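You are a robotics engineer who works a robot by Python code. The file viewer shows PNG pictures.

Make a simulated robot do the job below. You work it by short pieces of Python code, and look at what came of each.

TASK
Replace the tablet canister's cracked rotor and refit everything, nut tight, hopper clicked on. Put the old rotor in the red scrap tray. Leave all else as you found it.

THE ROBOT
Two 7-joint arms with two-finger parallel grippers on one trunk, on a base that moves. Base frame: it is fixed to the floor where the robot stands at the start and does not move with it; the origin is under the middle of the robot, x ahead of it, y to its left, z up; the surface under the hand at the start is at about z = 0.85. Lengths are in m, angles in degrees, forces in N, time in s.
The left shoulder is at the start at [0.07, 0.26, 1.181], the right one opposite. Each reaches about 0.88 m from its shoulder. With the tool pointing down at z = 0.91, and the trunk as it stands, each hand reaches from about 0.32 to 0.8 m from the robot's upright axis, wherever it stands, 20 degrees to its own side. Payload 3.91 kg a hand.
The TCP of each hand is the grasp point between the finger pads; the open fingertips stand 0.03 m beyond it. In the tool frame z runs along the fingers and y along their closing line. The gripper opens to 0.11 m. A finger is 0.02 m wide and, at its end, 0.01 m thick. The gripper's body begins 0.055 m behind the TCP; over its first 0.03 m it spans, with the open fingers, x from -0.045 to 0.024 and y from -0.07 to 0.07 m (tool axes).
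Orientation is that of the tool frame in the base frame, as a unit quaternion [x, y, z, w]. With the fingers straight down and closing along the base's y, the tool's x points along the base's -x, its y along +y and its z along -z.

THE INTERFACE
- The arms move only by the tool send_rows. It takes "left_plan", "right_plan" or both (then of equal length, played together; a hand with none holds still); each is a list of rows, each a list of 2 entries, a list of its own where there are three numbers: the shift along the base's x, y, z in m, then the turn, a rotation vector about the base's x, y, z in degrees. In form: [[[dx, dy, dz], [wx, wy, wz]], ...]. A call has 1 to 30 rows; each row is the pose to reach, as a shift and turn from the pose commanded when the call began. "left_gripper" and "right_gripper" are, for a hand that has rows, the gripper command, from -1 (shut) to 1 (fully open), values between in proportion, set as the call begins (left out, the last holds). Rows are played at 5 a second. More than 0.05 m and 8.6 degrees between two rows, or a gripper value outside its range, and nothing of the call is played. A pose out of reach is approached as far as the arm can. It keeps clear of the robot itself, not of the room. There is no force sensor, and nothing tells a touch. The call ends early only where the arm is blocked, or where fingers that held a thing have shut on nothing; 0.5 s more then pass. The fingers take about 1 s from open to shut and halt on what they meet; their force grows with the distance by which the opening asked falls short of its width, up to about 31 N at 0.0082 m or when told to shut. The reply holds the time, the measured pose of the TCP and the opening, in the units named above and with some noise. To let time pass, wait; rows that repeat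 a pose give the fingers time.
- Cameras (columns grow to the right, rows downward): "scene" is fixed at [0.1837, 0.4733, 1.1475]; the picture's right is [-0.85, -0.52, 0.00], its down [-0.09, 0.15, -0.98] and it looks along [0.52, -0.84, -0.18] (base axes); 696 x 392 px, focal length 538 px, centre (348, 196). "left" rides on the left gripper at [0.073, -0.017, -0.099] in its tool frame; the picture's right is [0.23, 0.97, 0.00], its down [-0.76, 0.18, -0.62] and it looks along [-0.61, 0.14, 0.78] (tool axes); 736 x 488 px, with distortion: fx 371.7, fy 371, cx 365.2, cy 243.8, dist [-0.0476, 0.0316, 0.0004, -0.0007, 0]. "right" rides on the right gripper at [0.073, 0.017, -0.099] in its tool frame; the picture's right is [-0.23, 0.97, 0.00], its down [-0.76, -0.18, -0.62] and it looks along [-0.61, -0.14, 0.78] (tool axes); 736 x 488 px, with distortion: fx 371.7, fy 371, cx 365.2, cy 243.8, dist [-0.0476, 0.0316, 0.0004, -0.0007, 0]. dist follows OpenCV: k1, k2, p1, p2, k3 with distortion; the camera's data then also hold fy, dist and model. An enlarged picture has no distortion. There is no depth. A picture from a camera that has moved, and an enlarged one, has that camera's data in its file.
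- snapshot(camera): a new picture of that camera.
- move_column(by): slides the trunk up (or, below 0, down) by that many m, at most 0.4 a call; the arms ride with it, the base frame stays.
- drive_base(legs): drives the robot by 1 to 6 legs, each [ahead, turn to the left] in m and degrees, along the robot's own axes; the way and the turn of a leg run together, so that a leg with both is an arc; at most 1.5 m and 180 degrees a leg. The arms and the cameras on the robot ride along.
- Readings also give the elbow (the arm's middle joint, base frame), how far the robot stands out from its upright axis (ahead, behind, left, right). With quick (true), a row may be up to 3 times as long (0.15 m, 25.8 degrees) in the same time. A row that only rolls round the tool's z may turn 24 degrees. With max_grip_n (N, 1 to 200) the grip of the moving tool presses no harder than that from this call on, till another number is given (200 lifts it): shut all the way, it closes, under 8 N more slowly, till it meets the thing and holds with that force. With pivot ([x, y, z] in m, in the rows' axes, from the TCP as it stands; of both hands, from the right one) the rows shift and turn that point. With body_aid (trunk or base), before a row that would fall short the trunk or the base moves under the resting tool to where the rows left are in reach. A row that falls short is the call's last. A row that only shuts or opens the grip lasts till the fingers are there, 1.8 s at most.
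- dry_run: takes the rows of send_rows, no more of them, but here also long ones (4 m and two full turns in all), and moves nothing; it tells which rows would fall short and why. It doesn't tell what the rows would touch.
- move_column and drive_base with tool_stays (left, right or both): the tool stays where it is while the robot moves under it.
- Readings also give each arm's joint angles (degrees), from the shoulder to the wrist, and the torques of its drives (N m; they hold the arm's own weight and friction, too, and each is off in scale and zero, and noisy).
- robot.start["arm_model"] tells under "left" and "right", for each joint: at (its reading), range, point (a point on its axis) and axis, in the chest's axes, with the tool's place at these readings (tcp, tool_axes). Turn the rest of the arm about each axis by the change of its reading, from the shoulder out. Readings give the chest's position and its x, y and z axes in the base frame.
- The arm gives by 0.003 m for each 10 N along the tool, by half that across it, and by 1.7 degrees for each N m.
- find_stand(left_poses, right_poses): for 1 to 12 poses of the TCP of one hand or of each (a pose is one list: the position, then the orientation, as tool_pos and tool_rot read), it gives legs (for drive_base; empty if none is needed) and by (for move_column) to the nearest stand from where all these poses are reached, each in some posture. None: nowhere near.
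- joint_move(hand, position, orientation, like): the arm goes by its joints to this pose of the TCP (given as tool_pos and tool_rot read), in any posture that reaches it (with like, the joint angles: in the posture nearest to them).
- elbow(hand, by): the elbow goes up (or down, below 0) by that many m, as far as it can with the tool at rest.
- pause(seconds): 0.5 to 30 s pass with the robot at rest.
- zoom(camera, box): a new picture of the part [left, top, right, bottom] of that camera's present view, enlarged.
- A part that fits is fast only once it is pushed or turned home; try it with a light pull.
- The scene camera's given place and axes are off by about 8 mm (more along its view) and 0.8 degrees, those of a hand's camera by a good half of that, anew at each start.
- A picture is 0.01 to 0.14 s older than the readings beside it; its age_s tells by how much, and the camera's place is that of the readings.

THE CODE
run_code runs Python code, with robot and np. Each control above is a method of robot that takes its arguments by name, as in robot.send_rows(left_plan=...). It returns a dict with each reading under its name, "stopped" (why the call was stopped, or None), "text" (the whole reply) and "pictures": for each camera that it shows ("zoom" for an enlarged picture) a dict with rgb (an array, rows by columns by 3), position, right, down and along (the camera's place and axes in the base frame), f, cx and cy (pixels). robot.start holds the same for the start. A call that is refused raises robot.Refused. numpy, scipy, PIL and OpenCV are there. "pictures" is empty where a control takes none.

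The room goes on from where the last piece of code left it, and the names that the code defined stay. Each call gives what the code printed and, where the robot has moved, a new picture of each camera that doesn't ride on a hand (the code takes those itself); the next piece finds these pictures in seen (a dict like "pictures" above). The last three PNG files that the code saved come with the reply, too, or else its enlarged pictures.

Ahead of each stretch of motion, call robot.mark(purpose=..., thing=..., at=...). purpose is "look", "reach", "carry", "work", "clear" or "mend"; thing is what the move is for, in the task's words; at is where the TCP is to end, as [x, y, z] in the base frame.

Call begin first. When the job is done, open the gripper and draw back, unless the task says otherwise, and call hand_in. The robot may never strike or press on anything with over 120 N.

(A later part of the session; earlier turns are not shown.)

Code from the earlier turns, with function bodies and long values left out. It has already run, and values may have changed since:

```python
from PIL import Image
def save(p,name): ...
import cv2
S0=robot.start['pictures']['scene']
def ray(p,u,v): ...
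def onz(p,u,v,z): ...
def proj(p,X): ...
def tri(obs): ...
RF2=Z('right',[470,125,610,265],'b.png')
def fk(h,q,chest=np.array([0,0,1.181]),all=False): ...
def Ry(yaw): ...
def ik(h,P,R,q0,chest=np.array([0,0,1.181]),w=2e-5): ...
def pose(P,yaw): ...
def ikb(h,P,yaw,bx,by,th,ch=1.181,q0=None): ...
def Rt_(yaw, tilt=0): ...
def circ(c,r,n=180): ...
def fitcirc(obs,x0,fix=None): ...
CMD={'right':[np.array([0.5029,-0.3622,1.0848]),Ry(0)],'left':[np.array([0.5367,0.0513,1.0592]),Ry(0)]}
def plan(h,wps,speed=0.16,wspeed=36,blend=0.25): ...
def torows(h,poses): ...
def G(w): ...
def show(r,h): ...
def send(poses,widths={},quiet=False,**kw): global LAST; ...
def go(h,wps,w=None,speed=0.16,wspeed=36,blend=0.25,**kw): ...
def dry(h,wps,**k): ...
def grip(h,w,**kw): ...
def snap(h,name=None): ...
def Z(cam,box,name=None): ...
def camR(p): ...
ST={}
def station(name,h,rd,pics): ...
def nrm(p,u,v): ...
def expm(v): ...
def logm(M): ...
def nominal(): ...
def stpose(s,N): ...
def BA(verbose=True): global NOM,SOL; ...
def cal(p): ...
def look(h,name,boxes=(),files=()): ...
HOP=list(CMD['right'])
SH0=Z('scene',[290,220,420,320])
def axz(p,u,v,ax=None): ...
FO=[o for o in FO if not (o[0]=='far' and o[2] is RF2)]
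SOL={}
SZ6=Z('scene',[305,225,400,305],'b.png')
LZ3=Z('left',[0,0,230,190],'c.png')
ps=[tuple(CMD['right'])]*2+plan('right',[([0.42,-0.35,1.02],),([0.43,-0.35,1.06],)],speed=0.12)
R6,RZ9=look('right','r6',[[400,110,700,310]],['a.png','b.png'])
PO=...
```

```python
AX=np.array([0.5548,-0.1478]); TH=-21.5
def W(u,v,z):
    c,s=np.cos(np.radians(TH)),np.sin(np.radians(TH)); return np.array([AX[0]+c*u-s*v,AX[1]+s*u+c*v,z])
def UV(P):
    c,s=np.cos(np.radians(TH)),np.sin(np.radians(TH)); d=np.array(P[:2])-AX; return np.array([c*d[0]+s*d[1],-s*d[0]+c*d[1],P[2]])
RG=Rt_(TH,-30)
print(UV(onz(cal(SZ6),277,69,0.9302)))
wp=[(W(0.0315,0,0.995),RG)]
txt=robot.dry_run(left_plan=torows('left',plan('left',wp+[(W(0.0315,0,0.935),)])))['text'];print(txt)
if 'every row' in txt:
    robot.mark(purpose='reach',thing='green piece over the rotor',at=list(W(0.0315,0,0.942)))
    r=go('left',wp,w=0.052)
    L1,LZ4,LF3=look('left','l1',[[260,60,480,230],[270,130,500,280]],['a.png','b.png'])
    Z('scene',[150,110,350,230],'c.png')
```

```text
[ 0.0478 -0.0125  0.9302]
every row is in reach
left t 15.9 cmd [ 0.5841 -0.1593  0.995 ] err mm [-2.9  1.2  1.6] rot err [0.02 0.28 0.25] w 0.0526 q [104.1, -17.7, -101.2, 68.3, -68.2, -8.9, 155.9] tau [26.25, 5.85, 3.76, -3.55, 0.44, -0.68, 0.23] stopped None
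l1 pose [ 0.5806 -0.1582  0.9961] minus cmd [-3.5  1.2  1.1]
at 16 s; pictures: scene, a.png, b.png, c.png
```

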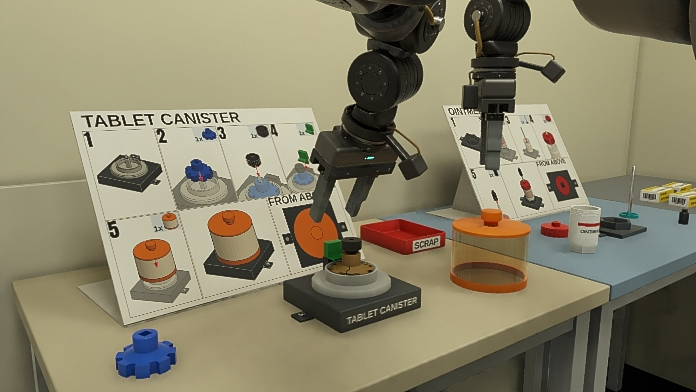

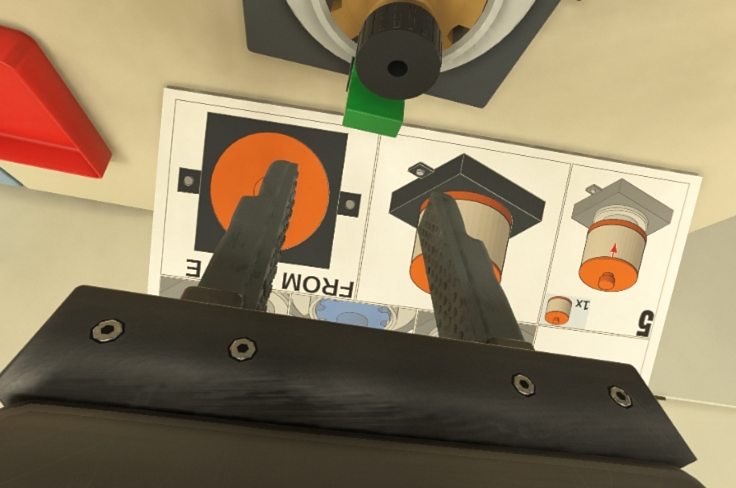

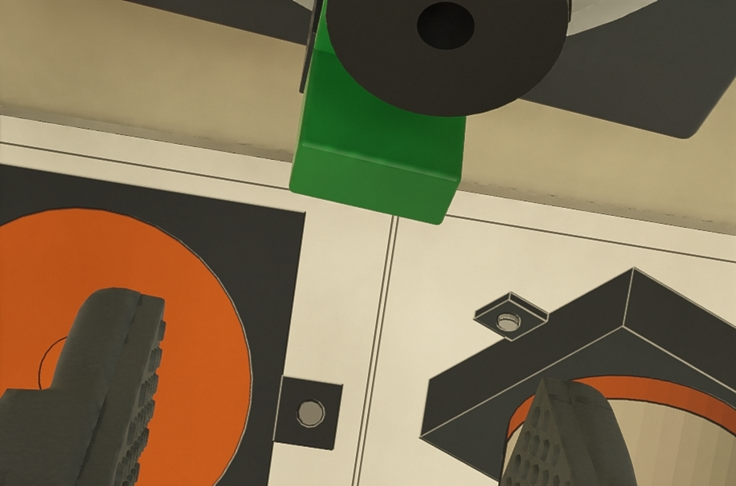

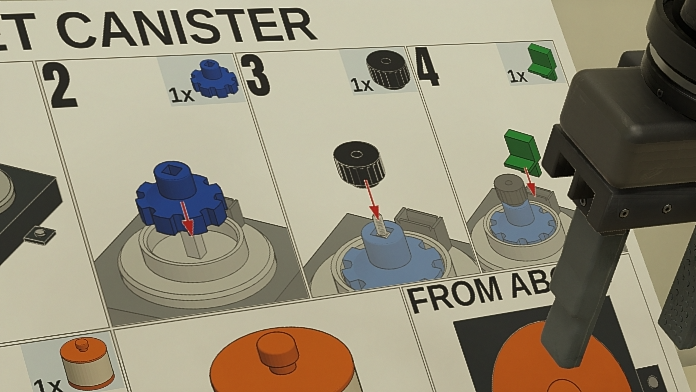

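```python
PO+=[('gTLR',LZ4,441,225,.6),('gTLF',LZ4,459,181,.6),('gTRR',LZ4,289,189,.6),('gTRR',SZ6,277,69,.6),('nut',LZ4,445,25,.3),('blkBL',LZ4,306,212,.4),('cboltL',LZ4,310,413,.4),('cboltL',SZ6,30,69,.4),('cRL',LZ4,691,140,1),('cbolt',L1,188.5,181,.6),('blkBR',L1,207,112.5,.6),('cardBR',L1,176,99,.6),('cFL',RZ9,568,318,1)]
FO+=[('notch',-1,LZ4,141,292),('near',-1,LZ4,165,298),('near',1,LZ4,541,376),('sh',-1,LZ4,7,389)]
BA()
for k in ('gTLR','gTLF','gTRR','nut','gST','gBLR','boltL','boltR','cFL','cRL'): print(k,UV(SOL['p'+k]))
print(UV(onz(cal(LZ4),299,143,SOL['pgTLF'][2])))
print('tcp',UV(stpose(ST['l1'],NOM)[0]),SOL['sl1'])
Z('scene',[275,120,335,185],'a.png');
```

```text
mleft [ 0.0036 -0.0003 -0.0015  0.0078  0.0054  0.0026] +- [0.5 0.4 0.5 3.  2.2 1. ]
mright [ 0.002   0.0028 -0.003   0.0011  0.0022  0.0014] +- [0.4 0.3 0.5 2.7 2.  0.9]
mscene [ 0.0024 -0.0053 -0.0091 -0.005   0.0063 -0.0037] +- [2.4 3.3 2.5 3.1 3.  4.2]
fnotch [0.0101 0.0039 0.0295] +- [0.2 0.2 0.5]
fnear [0.0096 0.0007 0.0301] +- [0.1 0.1 0.3]
ffar [-0.0096  0.0007  0.0301] +- [0.1 0.2 0.3]
fsh [0.01   0.0144 0.0007] +- [0.3 0.2 0.5]
pblkBL [ 0.6782 -0.2009  0.8647] +- [1.  0.6 1.1]
pblkBR [ 0.6488 -0.2999  0.8659] +- [0.9 0.7 1.1]
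pboltL [ 0.5843 -0.0713  0.855 ] +- [1.1 0.8 1.7]
pboltR [ 0.5241 -0.224   0.8552] +- [0.7 0.5 1.4]
pcFL [ 0.5153 -0.0592  0.8764] +- [0.8 0.8 1.3]
pcFLb [ 0.5157 -0.0588  0.8496] +- [1. 1. 2.]
pcRL [ 0.6439 -0.1081  0.8771] +- [1.3 0.7 1.4]
pcardBR [ 0.6402 -0.322   0.8606] +- [0.9 0.7 1.1]
pcbolt [ 0.6714 -0.3159  0.91  ] +- [0.9 0.7 0.9]
pcboltL [ 0.7054 -0.1998  0.9095] +- [1.5 0.7 1.1]
pcirc [ 0.6883 -0.2579  0.9096] +- [1.  0.6 1. ]
pgBLR [ 0.6053 -0.1541  0.9086] +- [1.2 1.2 1.4]
pgIN [ 0.5946 -0.1492  0.9122] +- [1.1 1.1 1.4]
pgSB [ 0.5791 -0.1435  0.9087] +- [1.  1.1 1.4]
pgST [ 0.5786 -0.1431  0.9121] +- [1.  1.1 1.3]
pgTLF [ 0.5948 -0.1499  0.9303] +- [0.8 0.5 0.9]
pgTLR [ 0.6046 -0.1536  0.9306] +- [0.9 0.5 0.9]
pgTRR [ 0.595  -0.1775  0.9305] +- [1.2 0.7 1.2]
phole [0.6543 0.1172 0.8847] +- [1.2 0.9 1.5]
pk2 [ 0.5476 -0.1318  0.9056] +- [0.8 0.9 1.3]
pk3 [ 0.5498 -0.1266  0.9032] +- [0.8 0.9 1.3]
pknob [ 0.5533 -0.1475  0.9916] +- [0.8 0.4 1.2]
pnut [ 0.5543 -0.1477  0.943 ] +- [0.6 0.5 0.9]
clid [ 0.5547 -0.1474  0.9653  0.0607] +- [0.5 0.3 0.7 0.2]
chopbot [ 0.5543 -0.1476  0.8793  0.0602] +- [0.8 0.5 1.1 0.5]
cost 35.34311001617978 []
gTLR [0.0485 0.0129 0.9306]
gTLF [0.0379 0.0127 0.9303]
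gTRR [ 0.0483 -0.0129  0.9305]
nut [-0.0005 -0.0001  0.943 ]
gST [0.0204 0.0131 0.9121]
gBLR [0.0493 0.0126 0.9086]
boltL [-0.0006  0.082   0.855 ]
boltR [-0.0007 -0.0822  0.8552]
cFL [-0.0693  0.068   0.8764]
cRL [0.0683 0.0696 0.8771]
[ 0.0379 -0.013   0.9303]
tcp [ 0.0279 -0.0002  0.9962] [-0.0002 -0.0003 -0.0003 -0.      0.0008  0.0005]
at 16 s; pictures: a.png
```

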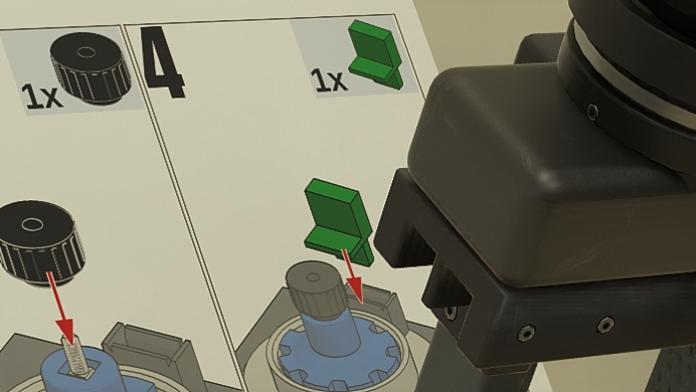

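```python
AX=np.array([0.5543,-0.1477])
robot.mark(purpose='reach',thing='green piece over the rotor',at=list(W(0.032,0,0.942)))
r=go('left',[(W(0.033,0,0.952),None,0.08),(W(0.033,0,0.942),None,0.03)])
L2,LZ5=look('left','l2',[[260,110,480,280]],['a.png','b.png'])
print(UV(stpose(ST['l2'],NOM)[0]))
SZ7=Z('scene',[295,205,390,290],'c.png')
```

```text
left t 17.5 cmd [ 0.585  -0.1598  0.942 ] err mm [1.2 0.3 0.1] rot err [0.02 0.28 0.25] w 0.0526 q [96.7, -18.0, -101.9, 65.6, -66.2, -14.9, 152.3] tau [26.16, 2.47, 3.85, -2.89, 0.48, -0.51, 0.18] stopped None
l2 pose [ 0.5864 -0.1596  0.9422] minus cmd [1.4 0.2 0.2]
[0.0342 0.0007 0.9422]
at 18 s; pictures: scene, a.png, b.png, c.png
```

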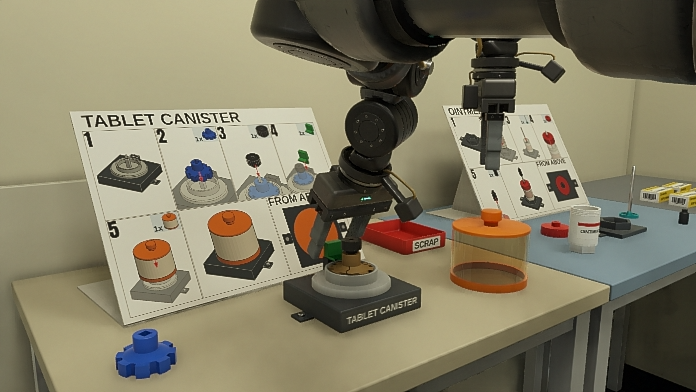

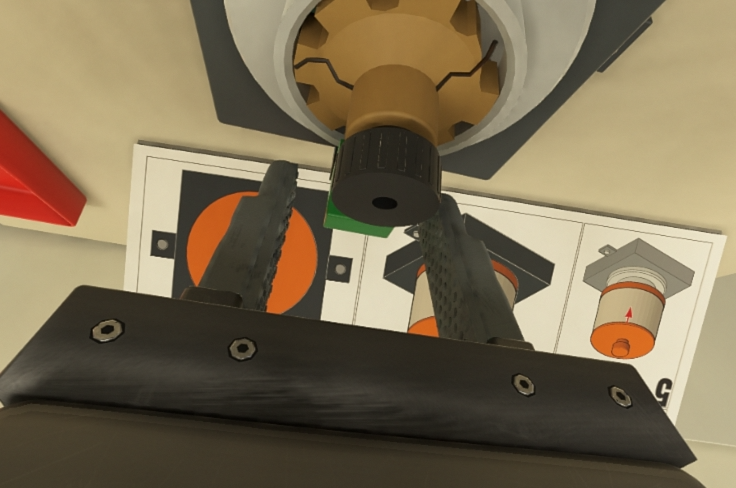

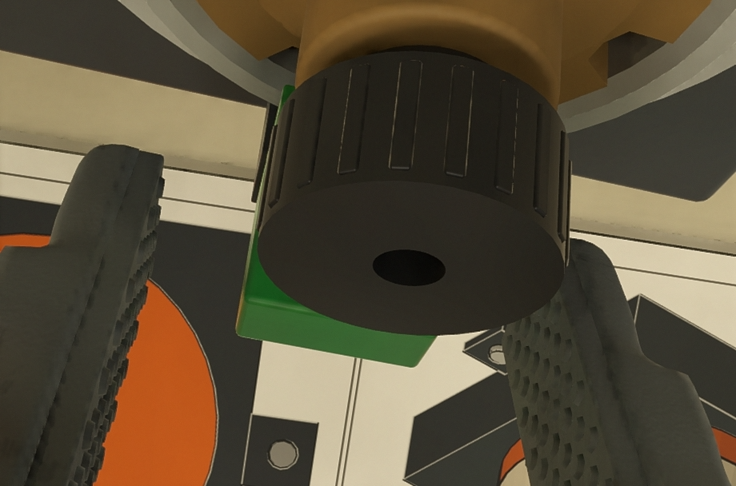

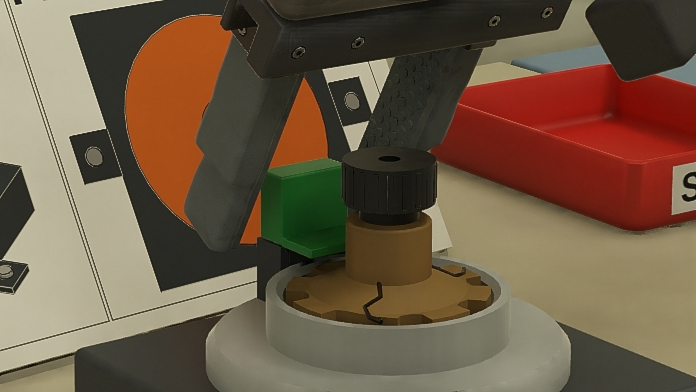

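```python
robot.mark(purpose='reach',thing='green piece over the rotor',at=list(W(0.032,0,0.942)))
r=send({'left':[(W(0.032,-0.0004,0.942),RG)]},{'left':0})
GRN=list(CMD['left'])
L3,LZ6=look('left','l3',[[260,110,480,280]],[None,None]); print(UV(stpose(ST['l3'],NOM)[0]))
SG0=Z('scene',[300,210,380,276],'a.png')
robot.mark(purpose='work',thing='green piece over the rotor',at=list(GRN[0]+[0,0,0.024]))
r=go('left',[(GRN[0]+[0,0,0.024],None,0.03)])
L4,LZ7=look('left','l4',[[260,110,480,280]],[None,None]); print(UV(stpose(ST['l4'],NOM)[0]))
SG1=Z('scene',[300,210,380,276],'b.png')
Image.fromarray(np.vstack([LZ6['rgb'],LZ7['rgb']])).save('c.png')
```

```text
left t 18.6 cmd [ 0.5839 -0.1598  0.942 ] err mm [0.3 0.5 0.1] rot err [-0.24  0.08  0.18] w 0.0248 q [96.7, -17.6, -101.7, 66.6, -66.1, -15.5, 152.8] tau [25.57, 2.38, 4.33, -2.95, 0.5, -0.62, 0.21] stopped None
l3 pose [ 0.5843 -0.1594  0.9412] minus cmd [ 0.4  0.4 -0.8]
[0.0322 0.0001 0.9412]
left t 20.1 cmd [ 0.5839 -0.1598  0.966 ] err mm [ 2.1  0.7 -0.1] rot err [-0.24  0.08  0.18] w 0.0248 q [98.8, -17.3, -99.6, 67.0, -68.3, -14.2, 153.0] tau [26.57, 4.03, 4.58, -3.05, 0.4, -0.47, 0.15] stopped None
l4 pose [ 0.5849 -0.1592  0.9656] minus cmd [ 1.   0.6 -0.4]
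[0.0327 0.0005 0.9656]
at 20 s; pictures: scene, a.png, b.png, c.png
```

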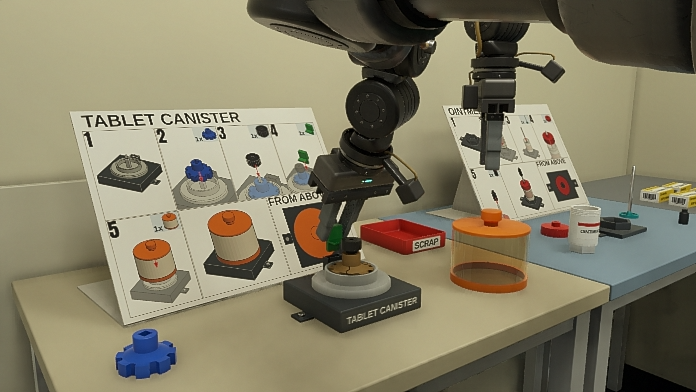

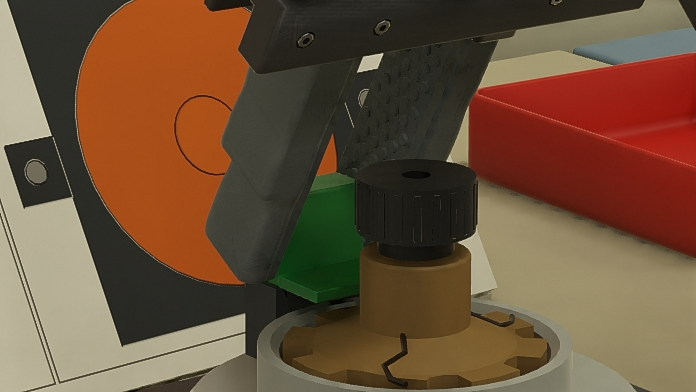

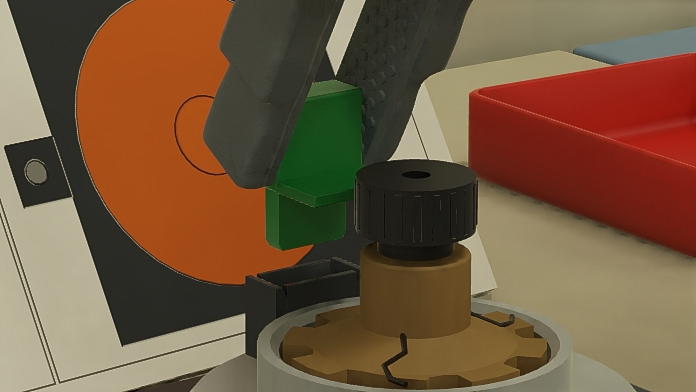

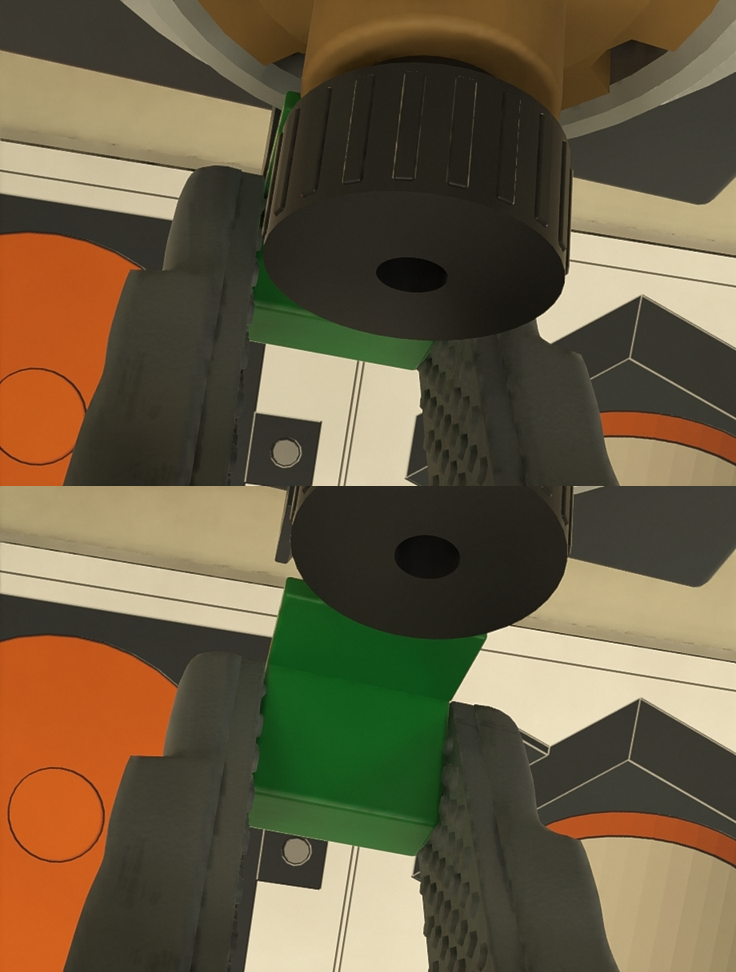

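```python
pl=plan('left',[(GRN[0]+[0,0,0.085],None,0.12),([0.56,0.33,1.06],None,0.2)])
pr=[tuple(CMD['right'])]*7+plan('right',[([0.5543,-0.1477,1.03],Ry(6)),([0.5543,-0.1477,1.0],None,0.06)])
print(len(pl),len(pr))
n=max(len(pl),len(pr)); pl+=pl[-1:]*(n-len(pl)); pr+=pr[-1:]*(n-len(pr))
txt=robot.dry_run(left_plan=torows('left',pl),right_plan=torows('right',pr))['text'];print(txt)
if 'every row' in txt:
    robot.mark(purpose='reach',thing='nut (left hand holds the green piece aside)',at=[0.5543,-0.1477,0.957])
    r=send({'left':pl,'right':pr})
    R7,RZ10=look('right','r7',[[230,0,500,200]],['a.png','b.png'])
    print(r['left_elbow'])
```

```text
17 19
every row is in reach
left t 24.4 cmd [0.56 0.33 1.06] err mm [1.3 1.  0.3] rot err [0.11 0.15 0.29] w 0.0248 q [114.5, 56.2, -101.6, 113.8, -68.6, -2.1, 127.4] tau [19.97, -5.65, 5.45, -2.79, 0.76, -0.44, 0.23] stopped None
right t 24.4 cmd [ 0.5543 -0.1477  1.    ] err mm [ 1.9  0.5 -0.2] rot err [0.11 0.12 0.31] w 0.0519 q [116.0, 15.0, -118.9, 92.8, -67.0, 24.1, 160.0] tau [31.15, 0.74, 6.86, -3.01, 0.07, 0.0, 0.11] stopped None
r7 pose [ 0.5556 -0.1467  1.    ] minus cmd [ 1.3  1.  -0. ]
[0.2837, 0.56, 1.2731]
at 24 s; pictures: scene, a.png, b.png
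```

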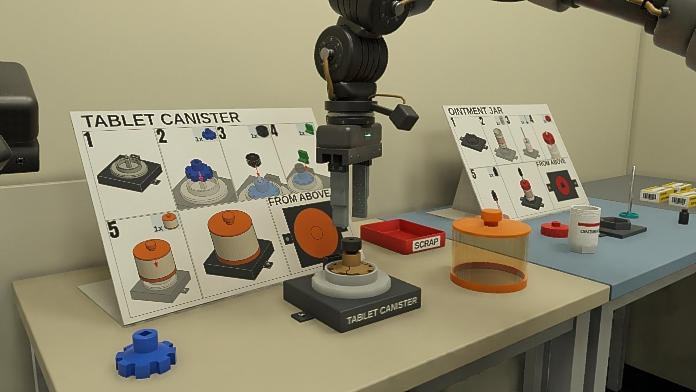

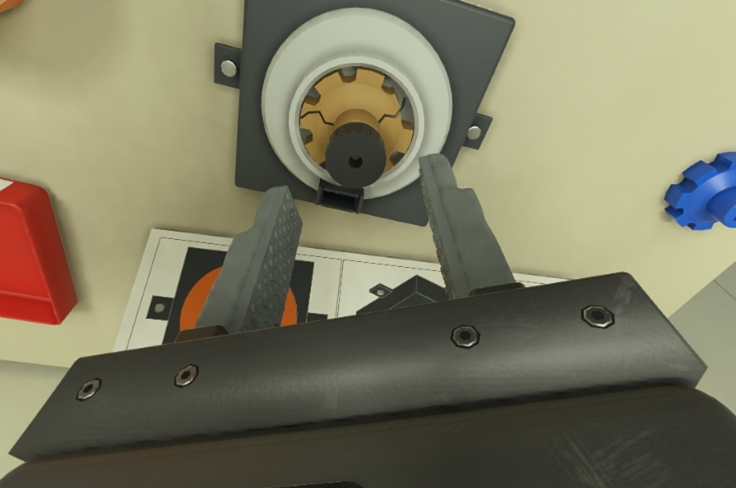

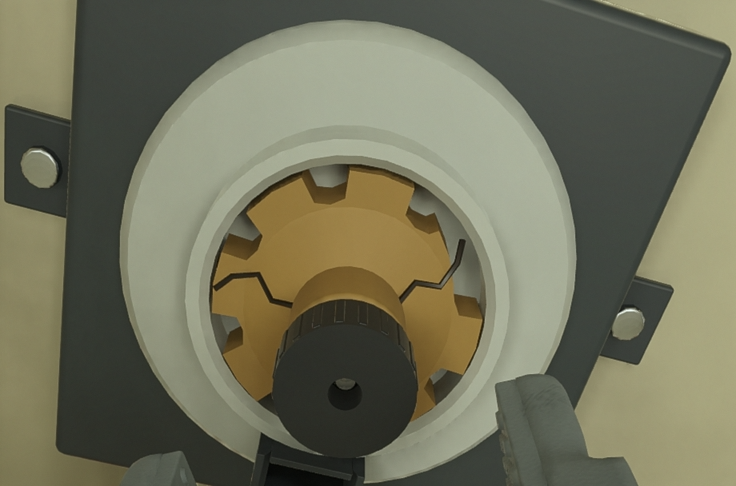

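```python
PO+=[('nut',RZ10,345,394,.4),('boltR',RZ10,39,168,.6),('boltL',RZ10,629,324,.6),('k2',RZ10,416,283,.6),('k3',RZ10,440,286,.6),('cardBR',R7,159,237,.6),('blkBR',R7,187,247,.6),('cbolt',R7,160,307.5,.6),('nut',LZ5,409,267,.4),('cboltL',LZ5,284,454,.4),('gTRR',LZ5,236,335,.6),('gTLR',LZ5,416,368,.6),('cbolt',L2,162,244.5,.6)]
BA(False); print(SOL['pnut'],SOL['pboltL'],SOL['pboltR'],SOL['sr7'])
AX=SOL['pnut'][:2].copy()
NB=[318,215,384,281]
SN0=Z('scene',NB,'a.png')
robot.mark(purpose='reach',thing='nut',at=[AX[0],AX[1],0.957])
r=go('right',[([AX[0]-0.0008,AX[1]-0.0005,0.965],None,0.08),([AX[0]-0.0008,AX[1]-0.0005,0.957],None,0.03)])
r=grip('right',0)
R8,RZ11=look('right','r8',[[250,100,490,280]],[None,'b.png'])
Z('scene',NB,'c.png')
NUT=list(CMD['right'])
ps=[(NUT[0],Ry(6+a)) for a in np.linspace(0,320,17)[1:]]
print(robot.dry_run(right_plan=torows('right',ps))['text']); print([l for l in r['text'].split('\n') if 'allow' in l])
```

```text
[ 0.5541 -0.1475  0.9438] [ 0.5841 -0.071   0.8564] [ 0.5242 -0.224   0.856 ] [-0.0002  0.     -0.0003 -0.0006  0.0002  0.    ]
right t 25.8 cmd [ 0.5533 -0.148   0.957 ] err mm [ 2.3 -0.6 -0.2] rot err [0.11 0.12 0.31] w 0.0519 q [111.9, 15.0, -120.8, 93.6, -63.8, 19.7, 161.1] tau [30.78, 0.11, 6.88, -2.39, 0.11, -0.06, 0.16] stopped None
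right t 26.8 cmd [ 0.5533 -0.148   0.957 ] err mm [ 2.1 -0.2 -0.2] rot err [-0.01  0.11 -0.04] w 0.0267 q [111.9, 15.0, -120.7, 93.7, -63.9, 19.6, 161.5] tau [30.81, -0.13, 6.29, -2.9, -0.21, -0.01, 0.21] stopped None
r8 pose [ 0.5546 -0.1476  0.9566] minus cmd [ 1.3  0.4 -0.4]
right hand would fall short: row 9, 10, 11, 12, 13, 14, 15, 16 (row 9: joint 5, 7 at its end (1 is at the shoulder); short by 0.002 m and 162.0 degrees; another posture of the arm reaches the last pose; with body_aid the robot looks for a place from which the rows are in reach)
["right joints allow a turn about the tool's z of: [10.0, -340.0]"]
at 27 s; pictures: scene, a.png, b.png, c.png
```

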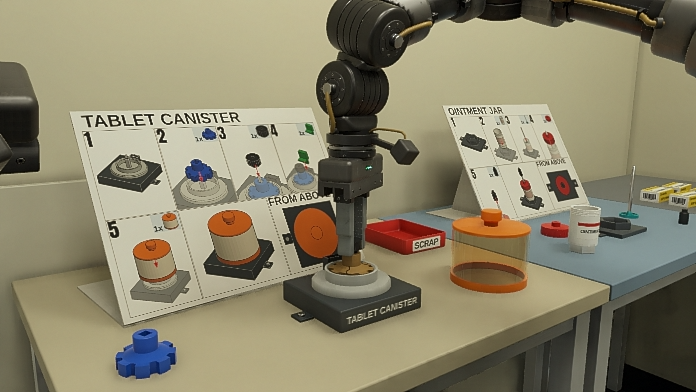

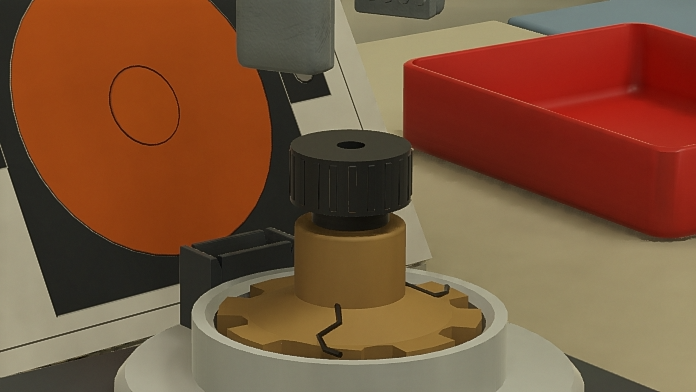

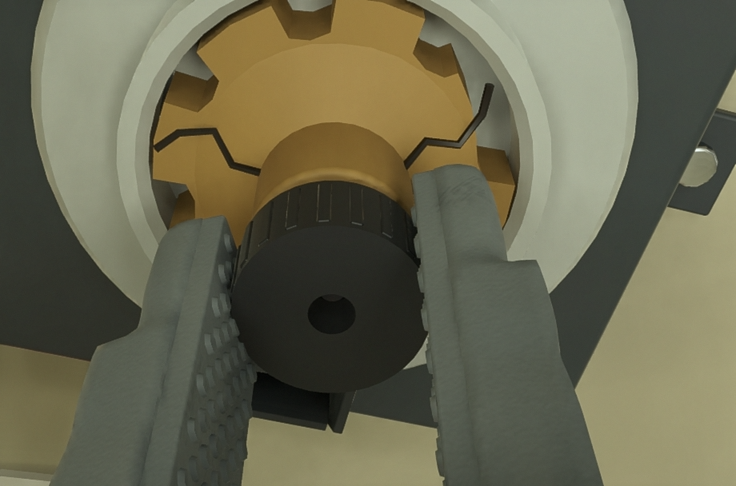

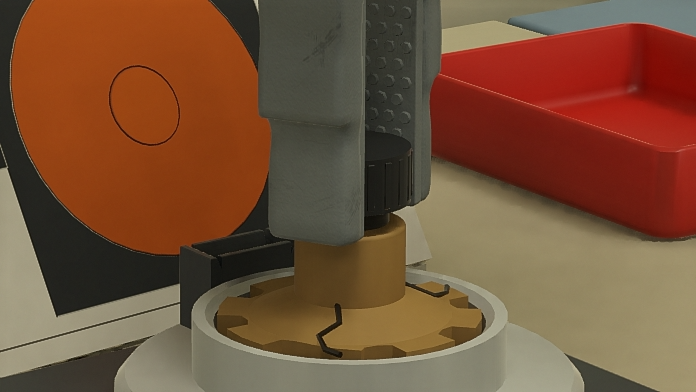

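```python
def torows(h,poses):
    out=[];prev=np.zeros(3)
    for p,R in poses:
        v=(R*CMD[h][1].inv()).as_rotvec(degrees=True); a=np.linalg.norm(v)
        if a>1e-6:
            v2=v*(a-360)/a
            if np.linalg.norm(v2-prev)<np.linalg.norm(v-prev): v=v2
        prev=v; out.append([list(map(float,p-CMD[h][0])),list(map(float,v))])
    return out
print(robot.dry_run(right_plan=torows('right',ps))['text'])
YAW=6
def roll(dyaw,dz=0,step=20,w=None,dxy=(0,0),**kw):
    global YAW
    n=int(np.ceil(abs(dyaw)/step)); P=CMD['right'][0]
    ps=[(P+np.array([dxy[0],dxy[1],dz])*k/n,Ry(YAW+dyaw*k/n)) for k in range(1,n+1)]
    YAW+=dyaw
    return send({'right':ps},{'right':w},**kw)
robot.mark(purpose='work',thing='nut',at=list(NUT[0]+[0,0,0.001]))
r=roll(110,0.001,step=14)
R9,RZ12=look('right','r9',[[250,100,490,280]],[None,'b.png'])
Z('scene',NB,'c.png');
```

```text
every row is in reach
right t 28.8 cmd [ 0.5533 -0.148   0.958 ] err mm [ 2.3 -0.3 -0.9] rot err [-0.   -0.    0.09] w 0.0267 q [114.8, 13.4, -125.9, 94.7, -58.6, 21.6, 53.6] tau [30.67, -0.56, 6.89, -2.54, 0.04, 0.57, 0.07] stopped None
r9 pose [ 0.5556 -0.1474  0.957 ] minus cmd [ 2.2  0.6 -1. ]
at 29 s; pictures: scene, b.png, c.png
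```

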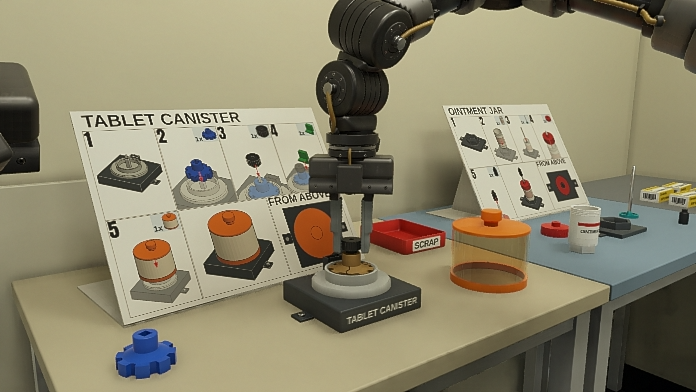

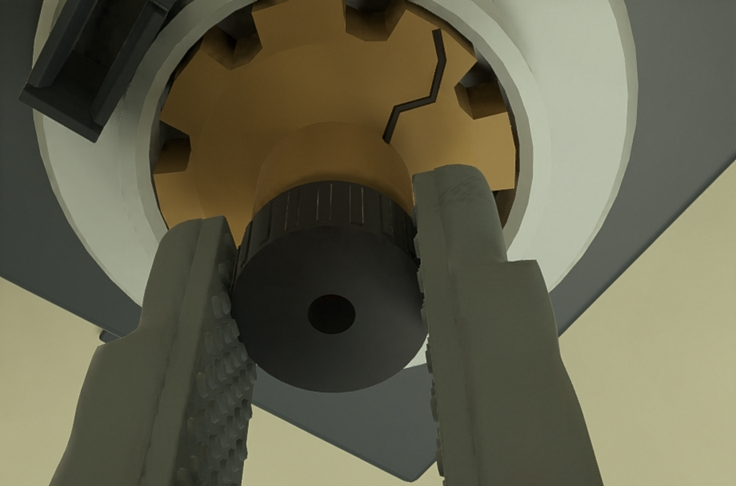

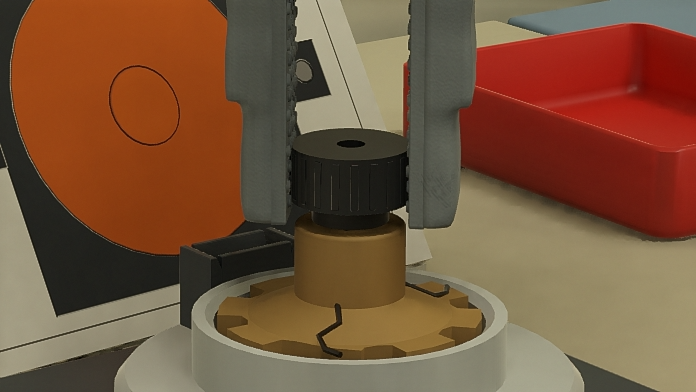

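```python
def nuthole(p):
    g=p['rgb'].astype(float).mean(2); g=cv2.GaussianBlur(g,(0,0),1.0)
    return g
robot.mark(purpose='work',thing='nut',at=list(NUT[0]+[0,0,0.002]))
r=roll(212,0.001,step=20)
R10,RZ13=look('right','r10',[[250,100,490,280]],[None,'b.png'])
SN1=Z('scene',NB,'c.png');
```

```text
right t 31.9 cmd [ 0.5533 -0.148   0.959 ] err mm [ 0.7  0.7 -1.1] rot err [ 0.14  0.08 -0.05] w 0.0267 q [118.0, 11.2, -132.6, 95.6, -51.1, 24.0, -155.6] tau [34.9, 1.25, 6.9, -4.33, -0.01, -0.07, 0.19] stopped None
r10 pose [ 0.5537 -0.1467  0.958 ] minus cmd [ 0.3  1.2 -1. ]
at 32 s; pictures: scene, b.png, c.png
```

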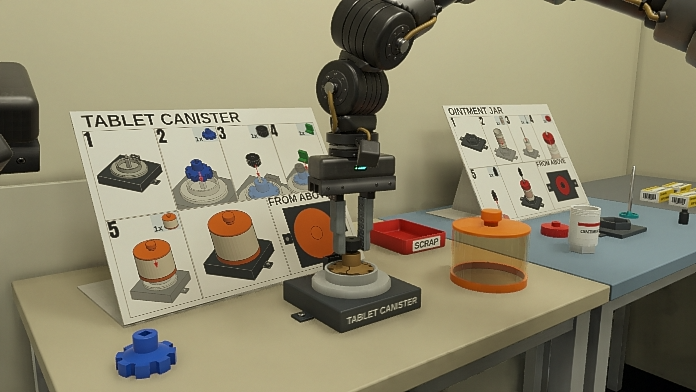

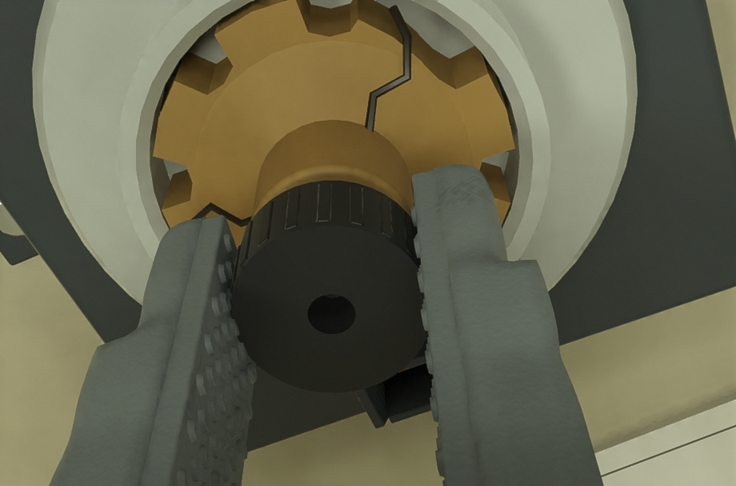

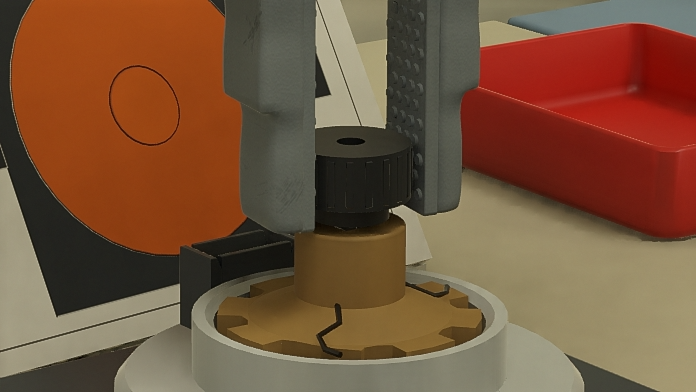

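```python
def gray(p): return cv2.GaussianBlur(p['rgb'].astype(np.float32).mean(2),(0,0),1.0)
TPL=gray(SN0)[133:158,328:374]
def subpix(m):
    _,mx,_,(x,y)=cv2.minMaxLoc(m)
    if 0<x<m.shape[1]-1 and 0<y<m.shape[0]-1:
        dx=(m[y,x-1]-m[y,x+1])/(2*(m[y,x-1]-2*m[y,x]+m[y,x+1]));dy=(m[y-1,x]-m[y+1,x])/(2*(m[y-1,x]-2*m[y,x]+m[y+1,x]))
        return x+dx,y+dy,mx
    return x,y,mx
def nutrise(p):
    x,y,mx=subpix(cv2.matchTemplate(gray(p)[40:175,310:392],TPL,cv2.TM_CCOEFF_NORMED))
    s=0.74/p['f']*1000
    return round(float(x+310-328)*s,2),round(float(133-y-40)*s,2),round(mx,2)
print(nutrise(SN0),nutrise(SN1))
TURN=322
def rewind(dyaw,z,w=0.042):
    global YAW
    P=CMD['right'][0].copy(); P1=P.copy();P1[2]=z
    n=int(np.ceil(abs(dyaw)/23.5))
    ps=[(P1,Ry(YAW))]*3+[(P1,Ry(YAW+dyaw*k/n)) for k in range(1,n+1)]
    YAW+=dyaw
    return send({'right':ps},{'right':w})
robot.mark(purpose='work',thing='nut',at=list(NUT[0]+[0,0,0.0035]))
rewind(-322,0.958)
print(nutrise(Z('scene',NB)))
grip('right',0)
r=roll(322,0.0028,step=21.5);TURN+=322
SN2=Z('scene',NB,'c.png');print(nutrise(SN2))
```

```text
(-0.0, -0.0, 1.0) (-0.05, 0.88, 0.99)
right t 36.6 cmd [ 0.5533 -0.148   0.958 ] err mm [0.4 0.2 1. ] rot err [-0.22 -0.13  0.07] w 0.042 q [107.7, 16.7, -112.2, 92.2, -72.6, 16.2, 158.6] tau [30.76, -0.17, 7.3, -2.52, 0.06, 0.04, 0.07] stopped None
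(2.89, 0.87, 0.41)
right t 37.1 cmd [ 0.5533 -0.148   0.958 ] err mm [0.9 0.2 0.8] rot err [-0.22 -0.13 -0.04] w 0.0266 q [107.7, 16.7, -112.2, 92.1, -72.6, 16.2, 158.5] tau [30.53, -0.37, 7.49, -2.42, 0.22, 0.01, 0.12] stopped None
right t 40.6 cmd [ 0.5533 -0.148   0.9608] err mm [ 0.9  0.4 -0.6] rot err [-0.19  0.17  0.06] w 0.0265 q [117.5, 11.7, -130.9, 95.4, -53.2, 23.8, -156.5] tau [33.93, 0.64, 5.92, -3.29, -0.24, 0.25, 0.1] stopped None
(0.01, 1.76, 0.97)
at 41 s; pictures: scene, c.png
```

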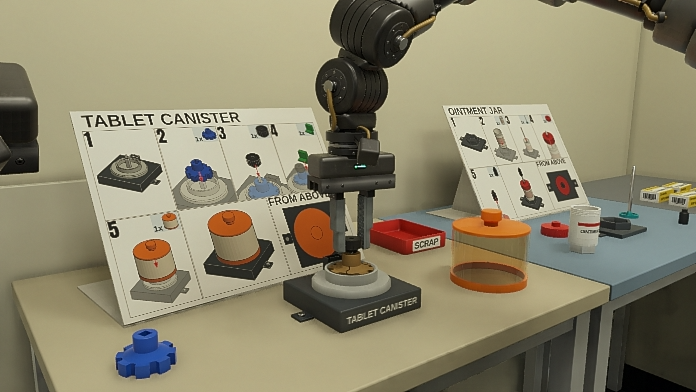

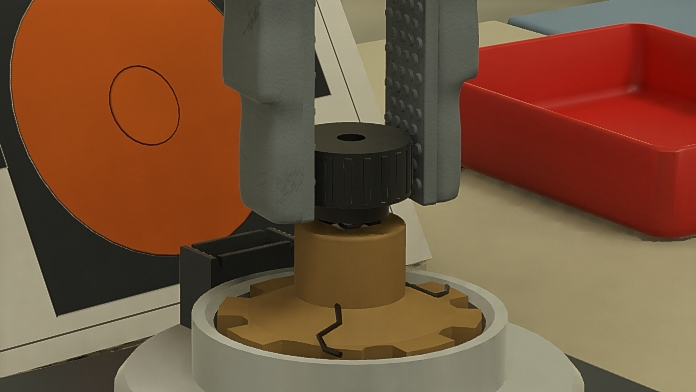

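```python
robot.mark(purpose='work',thing='nut',at=list(NUT[0]+[0,0,0.0045]))
rewind(-322,0.9585)
grip('right',0)
r=roll(322,0.003,step=21.5);TURN+=322
SN3=Z('scene',NB,'c.png');print(nutrise(SN3),TURN/360)
```

```text
right t 44.5 cmd [ 0.5533 -0.148   0.9585] err mm [0.7 0.4 1.7] rot err [-0.01  0.11 -0.04] w 0.0416 q [108.1, 16.8, -112.8, 92.4, -71.9, 16.7, 158.8] tau [30.92, 0.11, 7.6, -2.17, 0.1, 0.0, 0.09] stopped None
right t 45.3 cmd [ 0.5533 -0.148   0.9585] err mm [0.3 0.9 1.6] rot err [ 0.1   0.23 -0.04] w 0.0263 q [108.0, 16.9, -112.7, 92.3, -71.9, 16.7, 158.8] tau [31.51, -0.45, 7.08, -2.73, -0.03, -0.01, 0.13] stopped None
right t 48.8 cmd [ 0.5533 -0.148   0.9615] err mm [-0.1  0.8 -0.6] rot err [ 0.33 -0.09  0.31] w 0.0261 q [117.6, 12.0, -130.9, 95.6, -52.8, 23.8, -156.7] tau [35.23, 2.44, 4.89, -5.37, -0.55, -0.64, 0.08] stopped None
(-0.02, 2.61, 0.99) 2.683333333333333
at 49 s; pictures: scene, c.png
```

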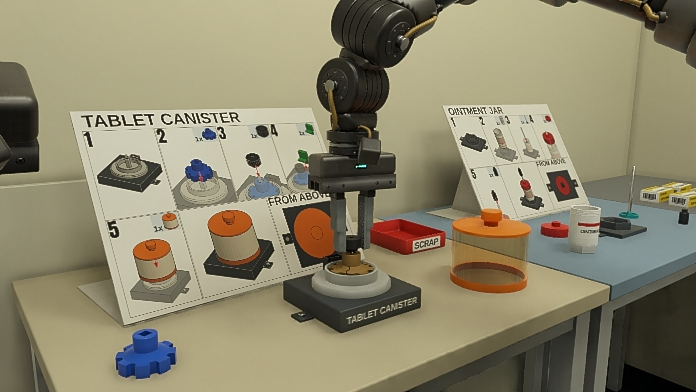

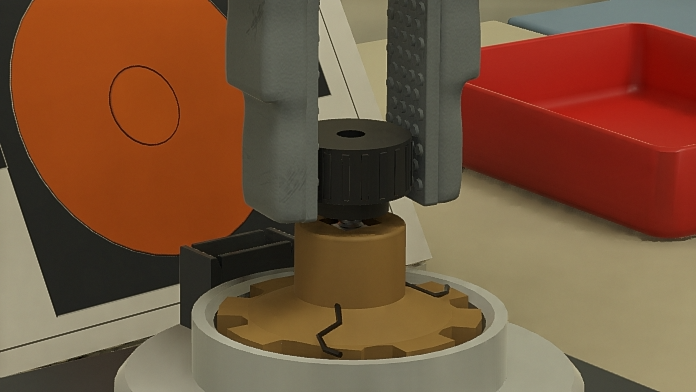

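```python
robot.mark(purpose='work',thing='nut',at=list(NUT[0]+[0,0,0.0055]))
rewind(-322,0.9595)
grip('right',0)
r=roll(322,0.003,step=21.5);TURN+=322
SN4=Z('scene',NB,'c.png');print(nutrise(SN4),TURN/360)
```

```text
right t 52.6 cmd [ 0.5533 -0.148   0.9595] err mm [ 1.   1.1 -0.5] rot err [ 0.12 -0.11 -0.5 ] w 0.0424 q [107.9, 16.8, -112.6, 92.4, -72.0, 16.4, 159.1] tau [30.91, -0.21, 7.44, -2.37, 0.06, 0.1, 0.05] stopped None
right t 53.4 cmd [ 0.5533 -0.148   0.9595] err mm [ 1.3  1.4 -0.6] rot err [ 0.11  0.12 -0.04] w 0.0264 q [107.9, 16.8, -112.6, 92.2, -72.0, 16.5, 158.8] tau [31.42, -0.51, 7.05, -2.02, -0.1, 0.0, 0.11] stopped None
right t 56.9 cmd [ 0.5533 -0.148   0.9625] err mm [ 1.   0.7 -0.4] rot err [-0.   -0.    0.06] w 0.0264 q [118.2, 11.4, -132.2, 95.7, -51.6, 24.1, -155.9] tau [36.32, 1.82, 5.71, -4.77, -0.46, -0.21, 0.06] stopped None
(0.0, 3.48, 0.99) 3.577777777777778
at 57 s; pictures: scene, c.png
```

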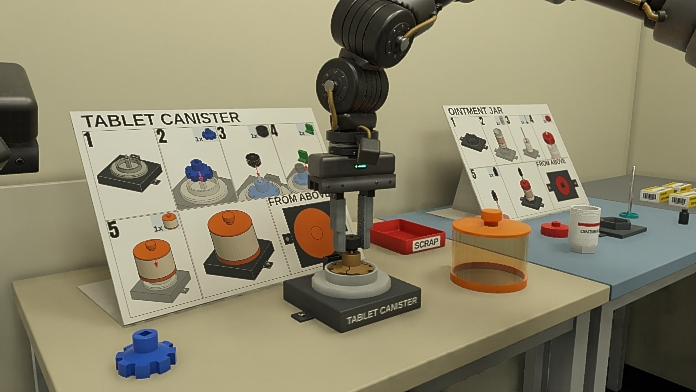

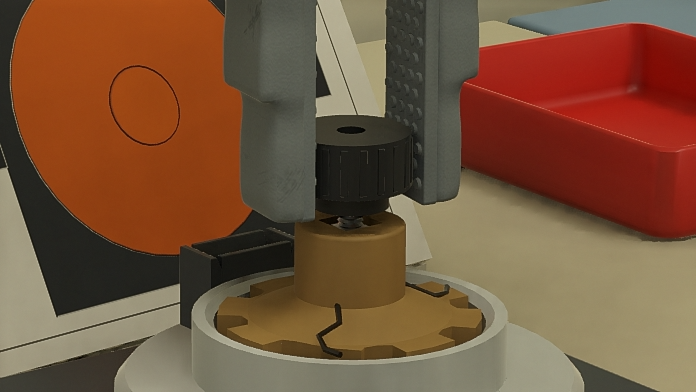

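```python
prev=3.48
for k in range(3):
    z=0.957+prev/1000
    robot.mark(purpose='work',thing='nut',at=[NUT[0][0],NUT[0][1],z+0.003])
    rewind(-322,z)
    grip('right',0)
    r=roll(322,0.003,step=21.5);TURN+=322
    SN5=Z('scene',NB,'c.png');m=nutrise(SN5);print(m,TURN/360)
    d=m[1]-prev; prev=m[1]
    if abs(d-0.87)>0.15 or m[2]<0.8: break
```

```text
right t 60.7 cmd [ 0.5533 -0.148   0.9605] err mm [-0.9 -0.4  0.6] rot err [-0.23 -0.01 -0.16] w 0.0416 q [108.7, 16.6, -113.5, 92.7, -71.4, 17.0, 159.2] tau [32.16, 0.41, 7.66, -2.23, -0.02, -0.04, 0.15] stopped None
right t 61.5 cmd [ 0.5533 -0.148   0.9605] err mm [-0.8 -0.1  0.6] rot err [-0.12  0.11 -0.16] w 0.0267 q [108.7, 16.6, -113.4, 92.6, -71.4, 17.0, 159.2] tau [31.53, -0.21, 6.88, -2.62, -0.1, -0.14, 0.11] stopped None
right t 65.0 cmd [ 0.5533 -0.148   0.9635] err mm [ 0.6 -0.1  1.1] rot err [0.28 0.16 0.2 ] w 0.0267 q [118.7, 11.5, -132.1, 95.7, -51.7, 24.8, -156.1] tau [30.58, 1.47, 5.58, -3.56, -0.15, -0.13, 0.18] stopped None
(-0.19, 7.28, 0.97) 4.472222222222222
at 65 s; pictures: scene, c.png
```

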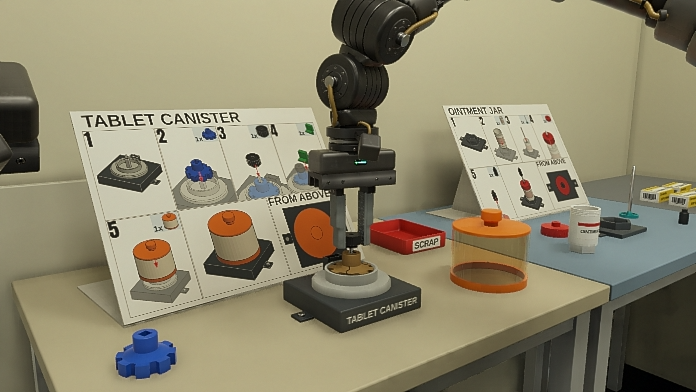

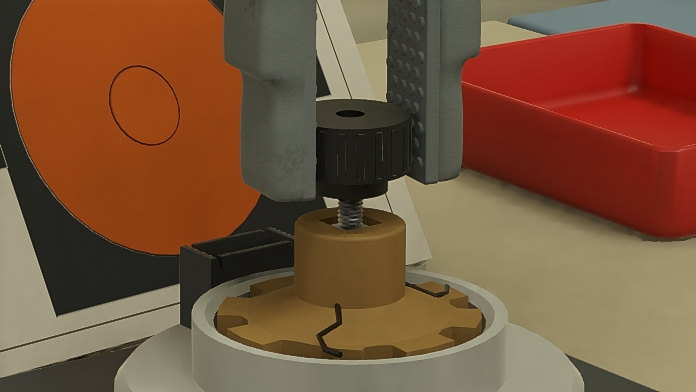

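```python
R11,RZ14=look('right','r11',[[250,100,490,280]],[None,'b.png'])
NUTFREE=list(CMD['right'])
print('nut top seated',axz(SN0,351,145),'now',axz(SN5,350,114),'hub top',axz(SN5,350,223))
for z in (0.930,0.931,0.932,0.933): print(z,np.hypot(*(onz(cal(SN5),350,200,z)[:2]-AX)))
print('collar r',(387-350)*0.74/SN5['f'])
Pn=W(-0.112,0,0.882)
wp=[(NUTFREE[0]+[0,0,0.025],None,0.04),(NUTFREE[0]+[0,0,0.04],None,0.1),(Pn+[0,0,0.09],),(Pn+[0,0,0.015],),(Pn+[0,0,0.002],None,0.03)]
dry('right',wp)
```

```text
r11 pose [ 0.554  -0.1473  0.9644] minus cmd [0.6 0.7 0.9]
nut top seated [ 0.5541 -0.1475  0.9437] now [ 0.5543 -0.1474  0.9511] hub top [ 0.5542 -0.1475  0.925 ]
0.93 0.0018047697006338295
0.931 0.0016299038094521037
0.932 0.0050605358353486354
0.933 0.008492025860221443
collar r 0.008560530265132565
14 every row is in reach
at 65 s; pictures: scene, b.png
```

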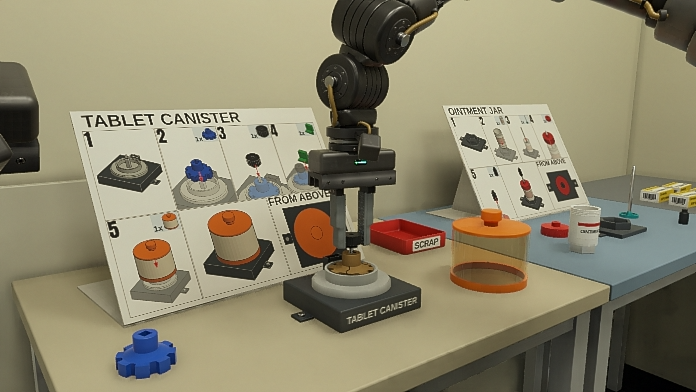

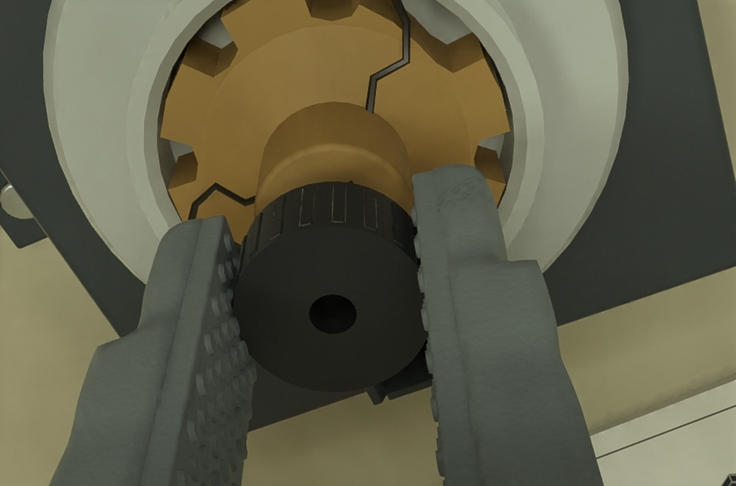

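```python
robot.mark(purpose='carry',thing='nut',at=list(W(-0.112,0,0.881)))
wp=[(NUTFREE[0]+[0,0,0.025],None,0.04),(NUTFREE[0]+[0,0,0.04],None,0.1),(Pn+[0,0,0.09],),(Pn+[0,0,0.015],),(Pn+[0,0,-0.0005],None,0.03)]
r=go('right',wp)
R12,=look('right','r12',[],[None])
uv=proj(cal(S0),W(-0.112,0,0.86))[0]; NTB=[uv[0]-35,uv[1]-35,uv[0]+35,uv[1]+31]
Z('scene',NTB,'a.png');SN6=Z('scene',NB,'b.png')
```

```text
right t 68.3 cmd [ 0.4499 -0.1064  0.8815] err mm [0.7 1.7 1.2] rot err [ 0.03  0.11 -0.05] w 0.0267 q [110.6, 8.4, -128.7, 113.8, -49.9, 5.7, -137.6] tau [27.68, 0.98, 5.84, -1.3, 0.1, -0.04, 0.1] stopped None
r12 pose [ 0.4507 -0.1051  0.8826] minus cmd [0.8 1.3 1.1]
at 68 s; pictures: scene, a.png, b.png
```

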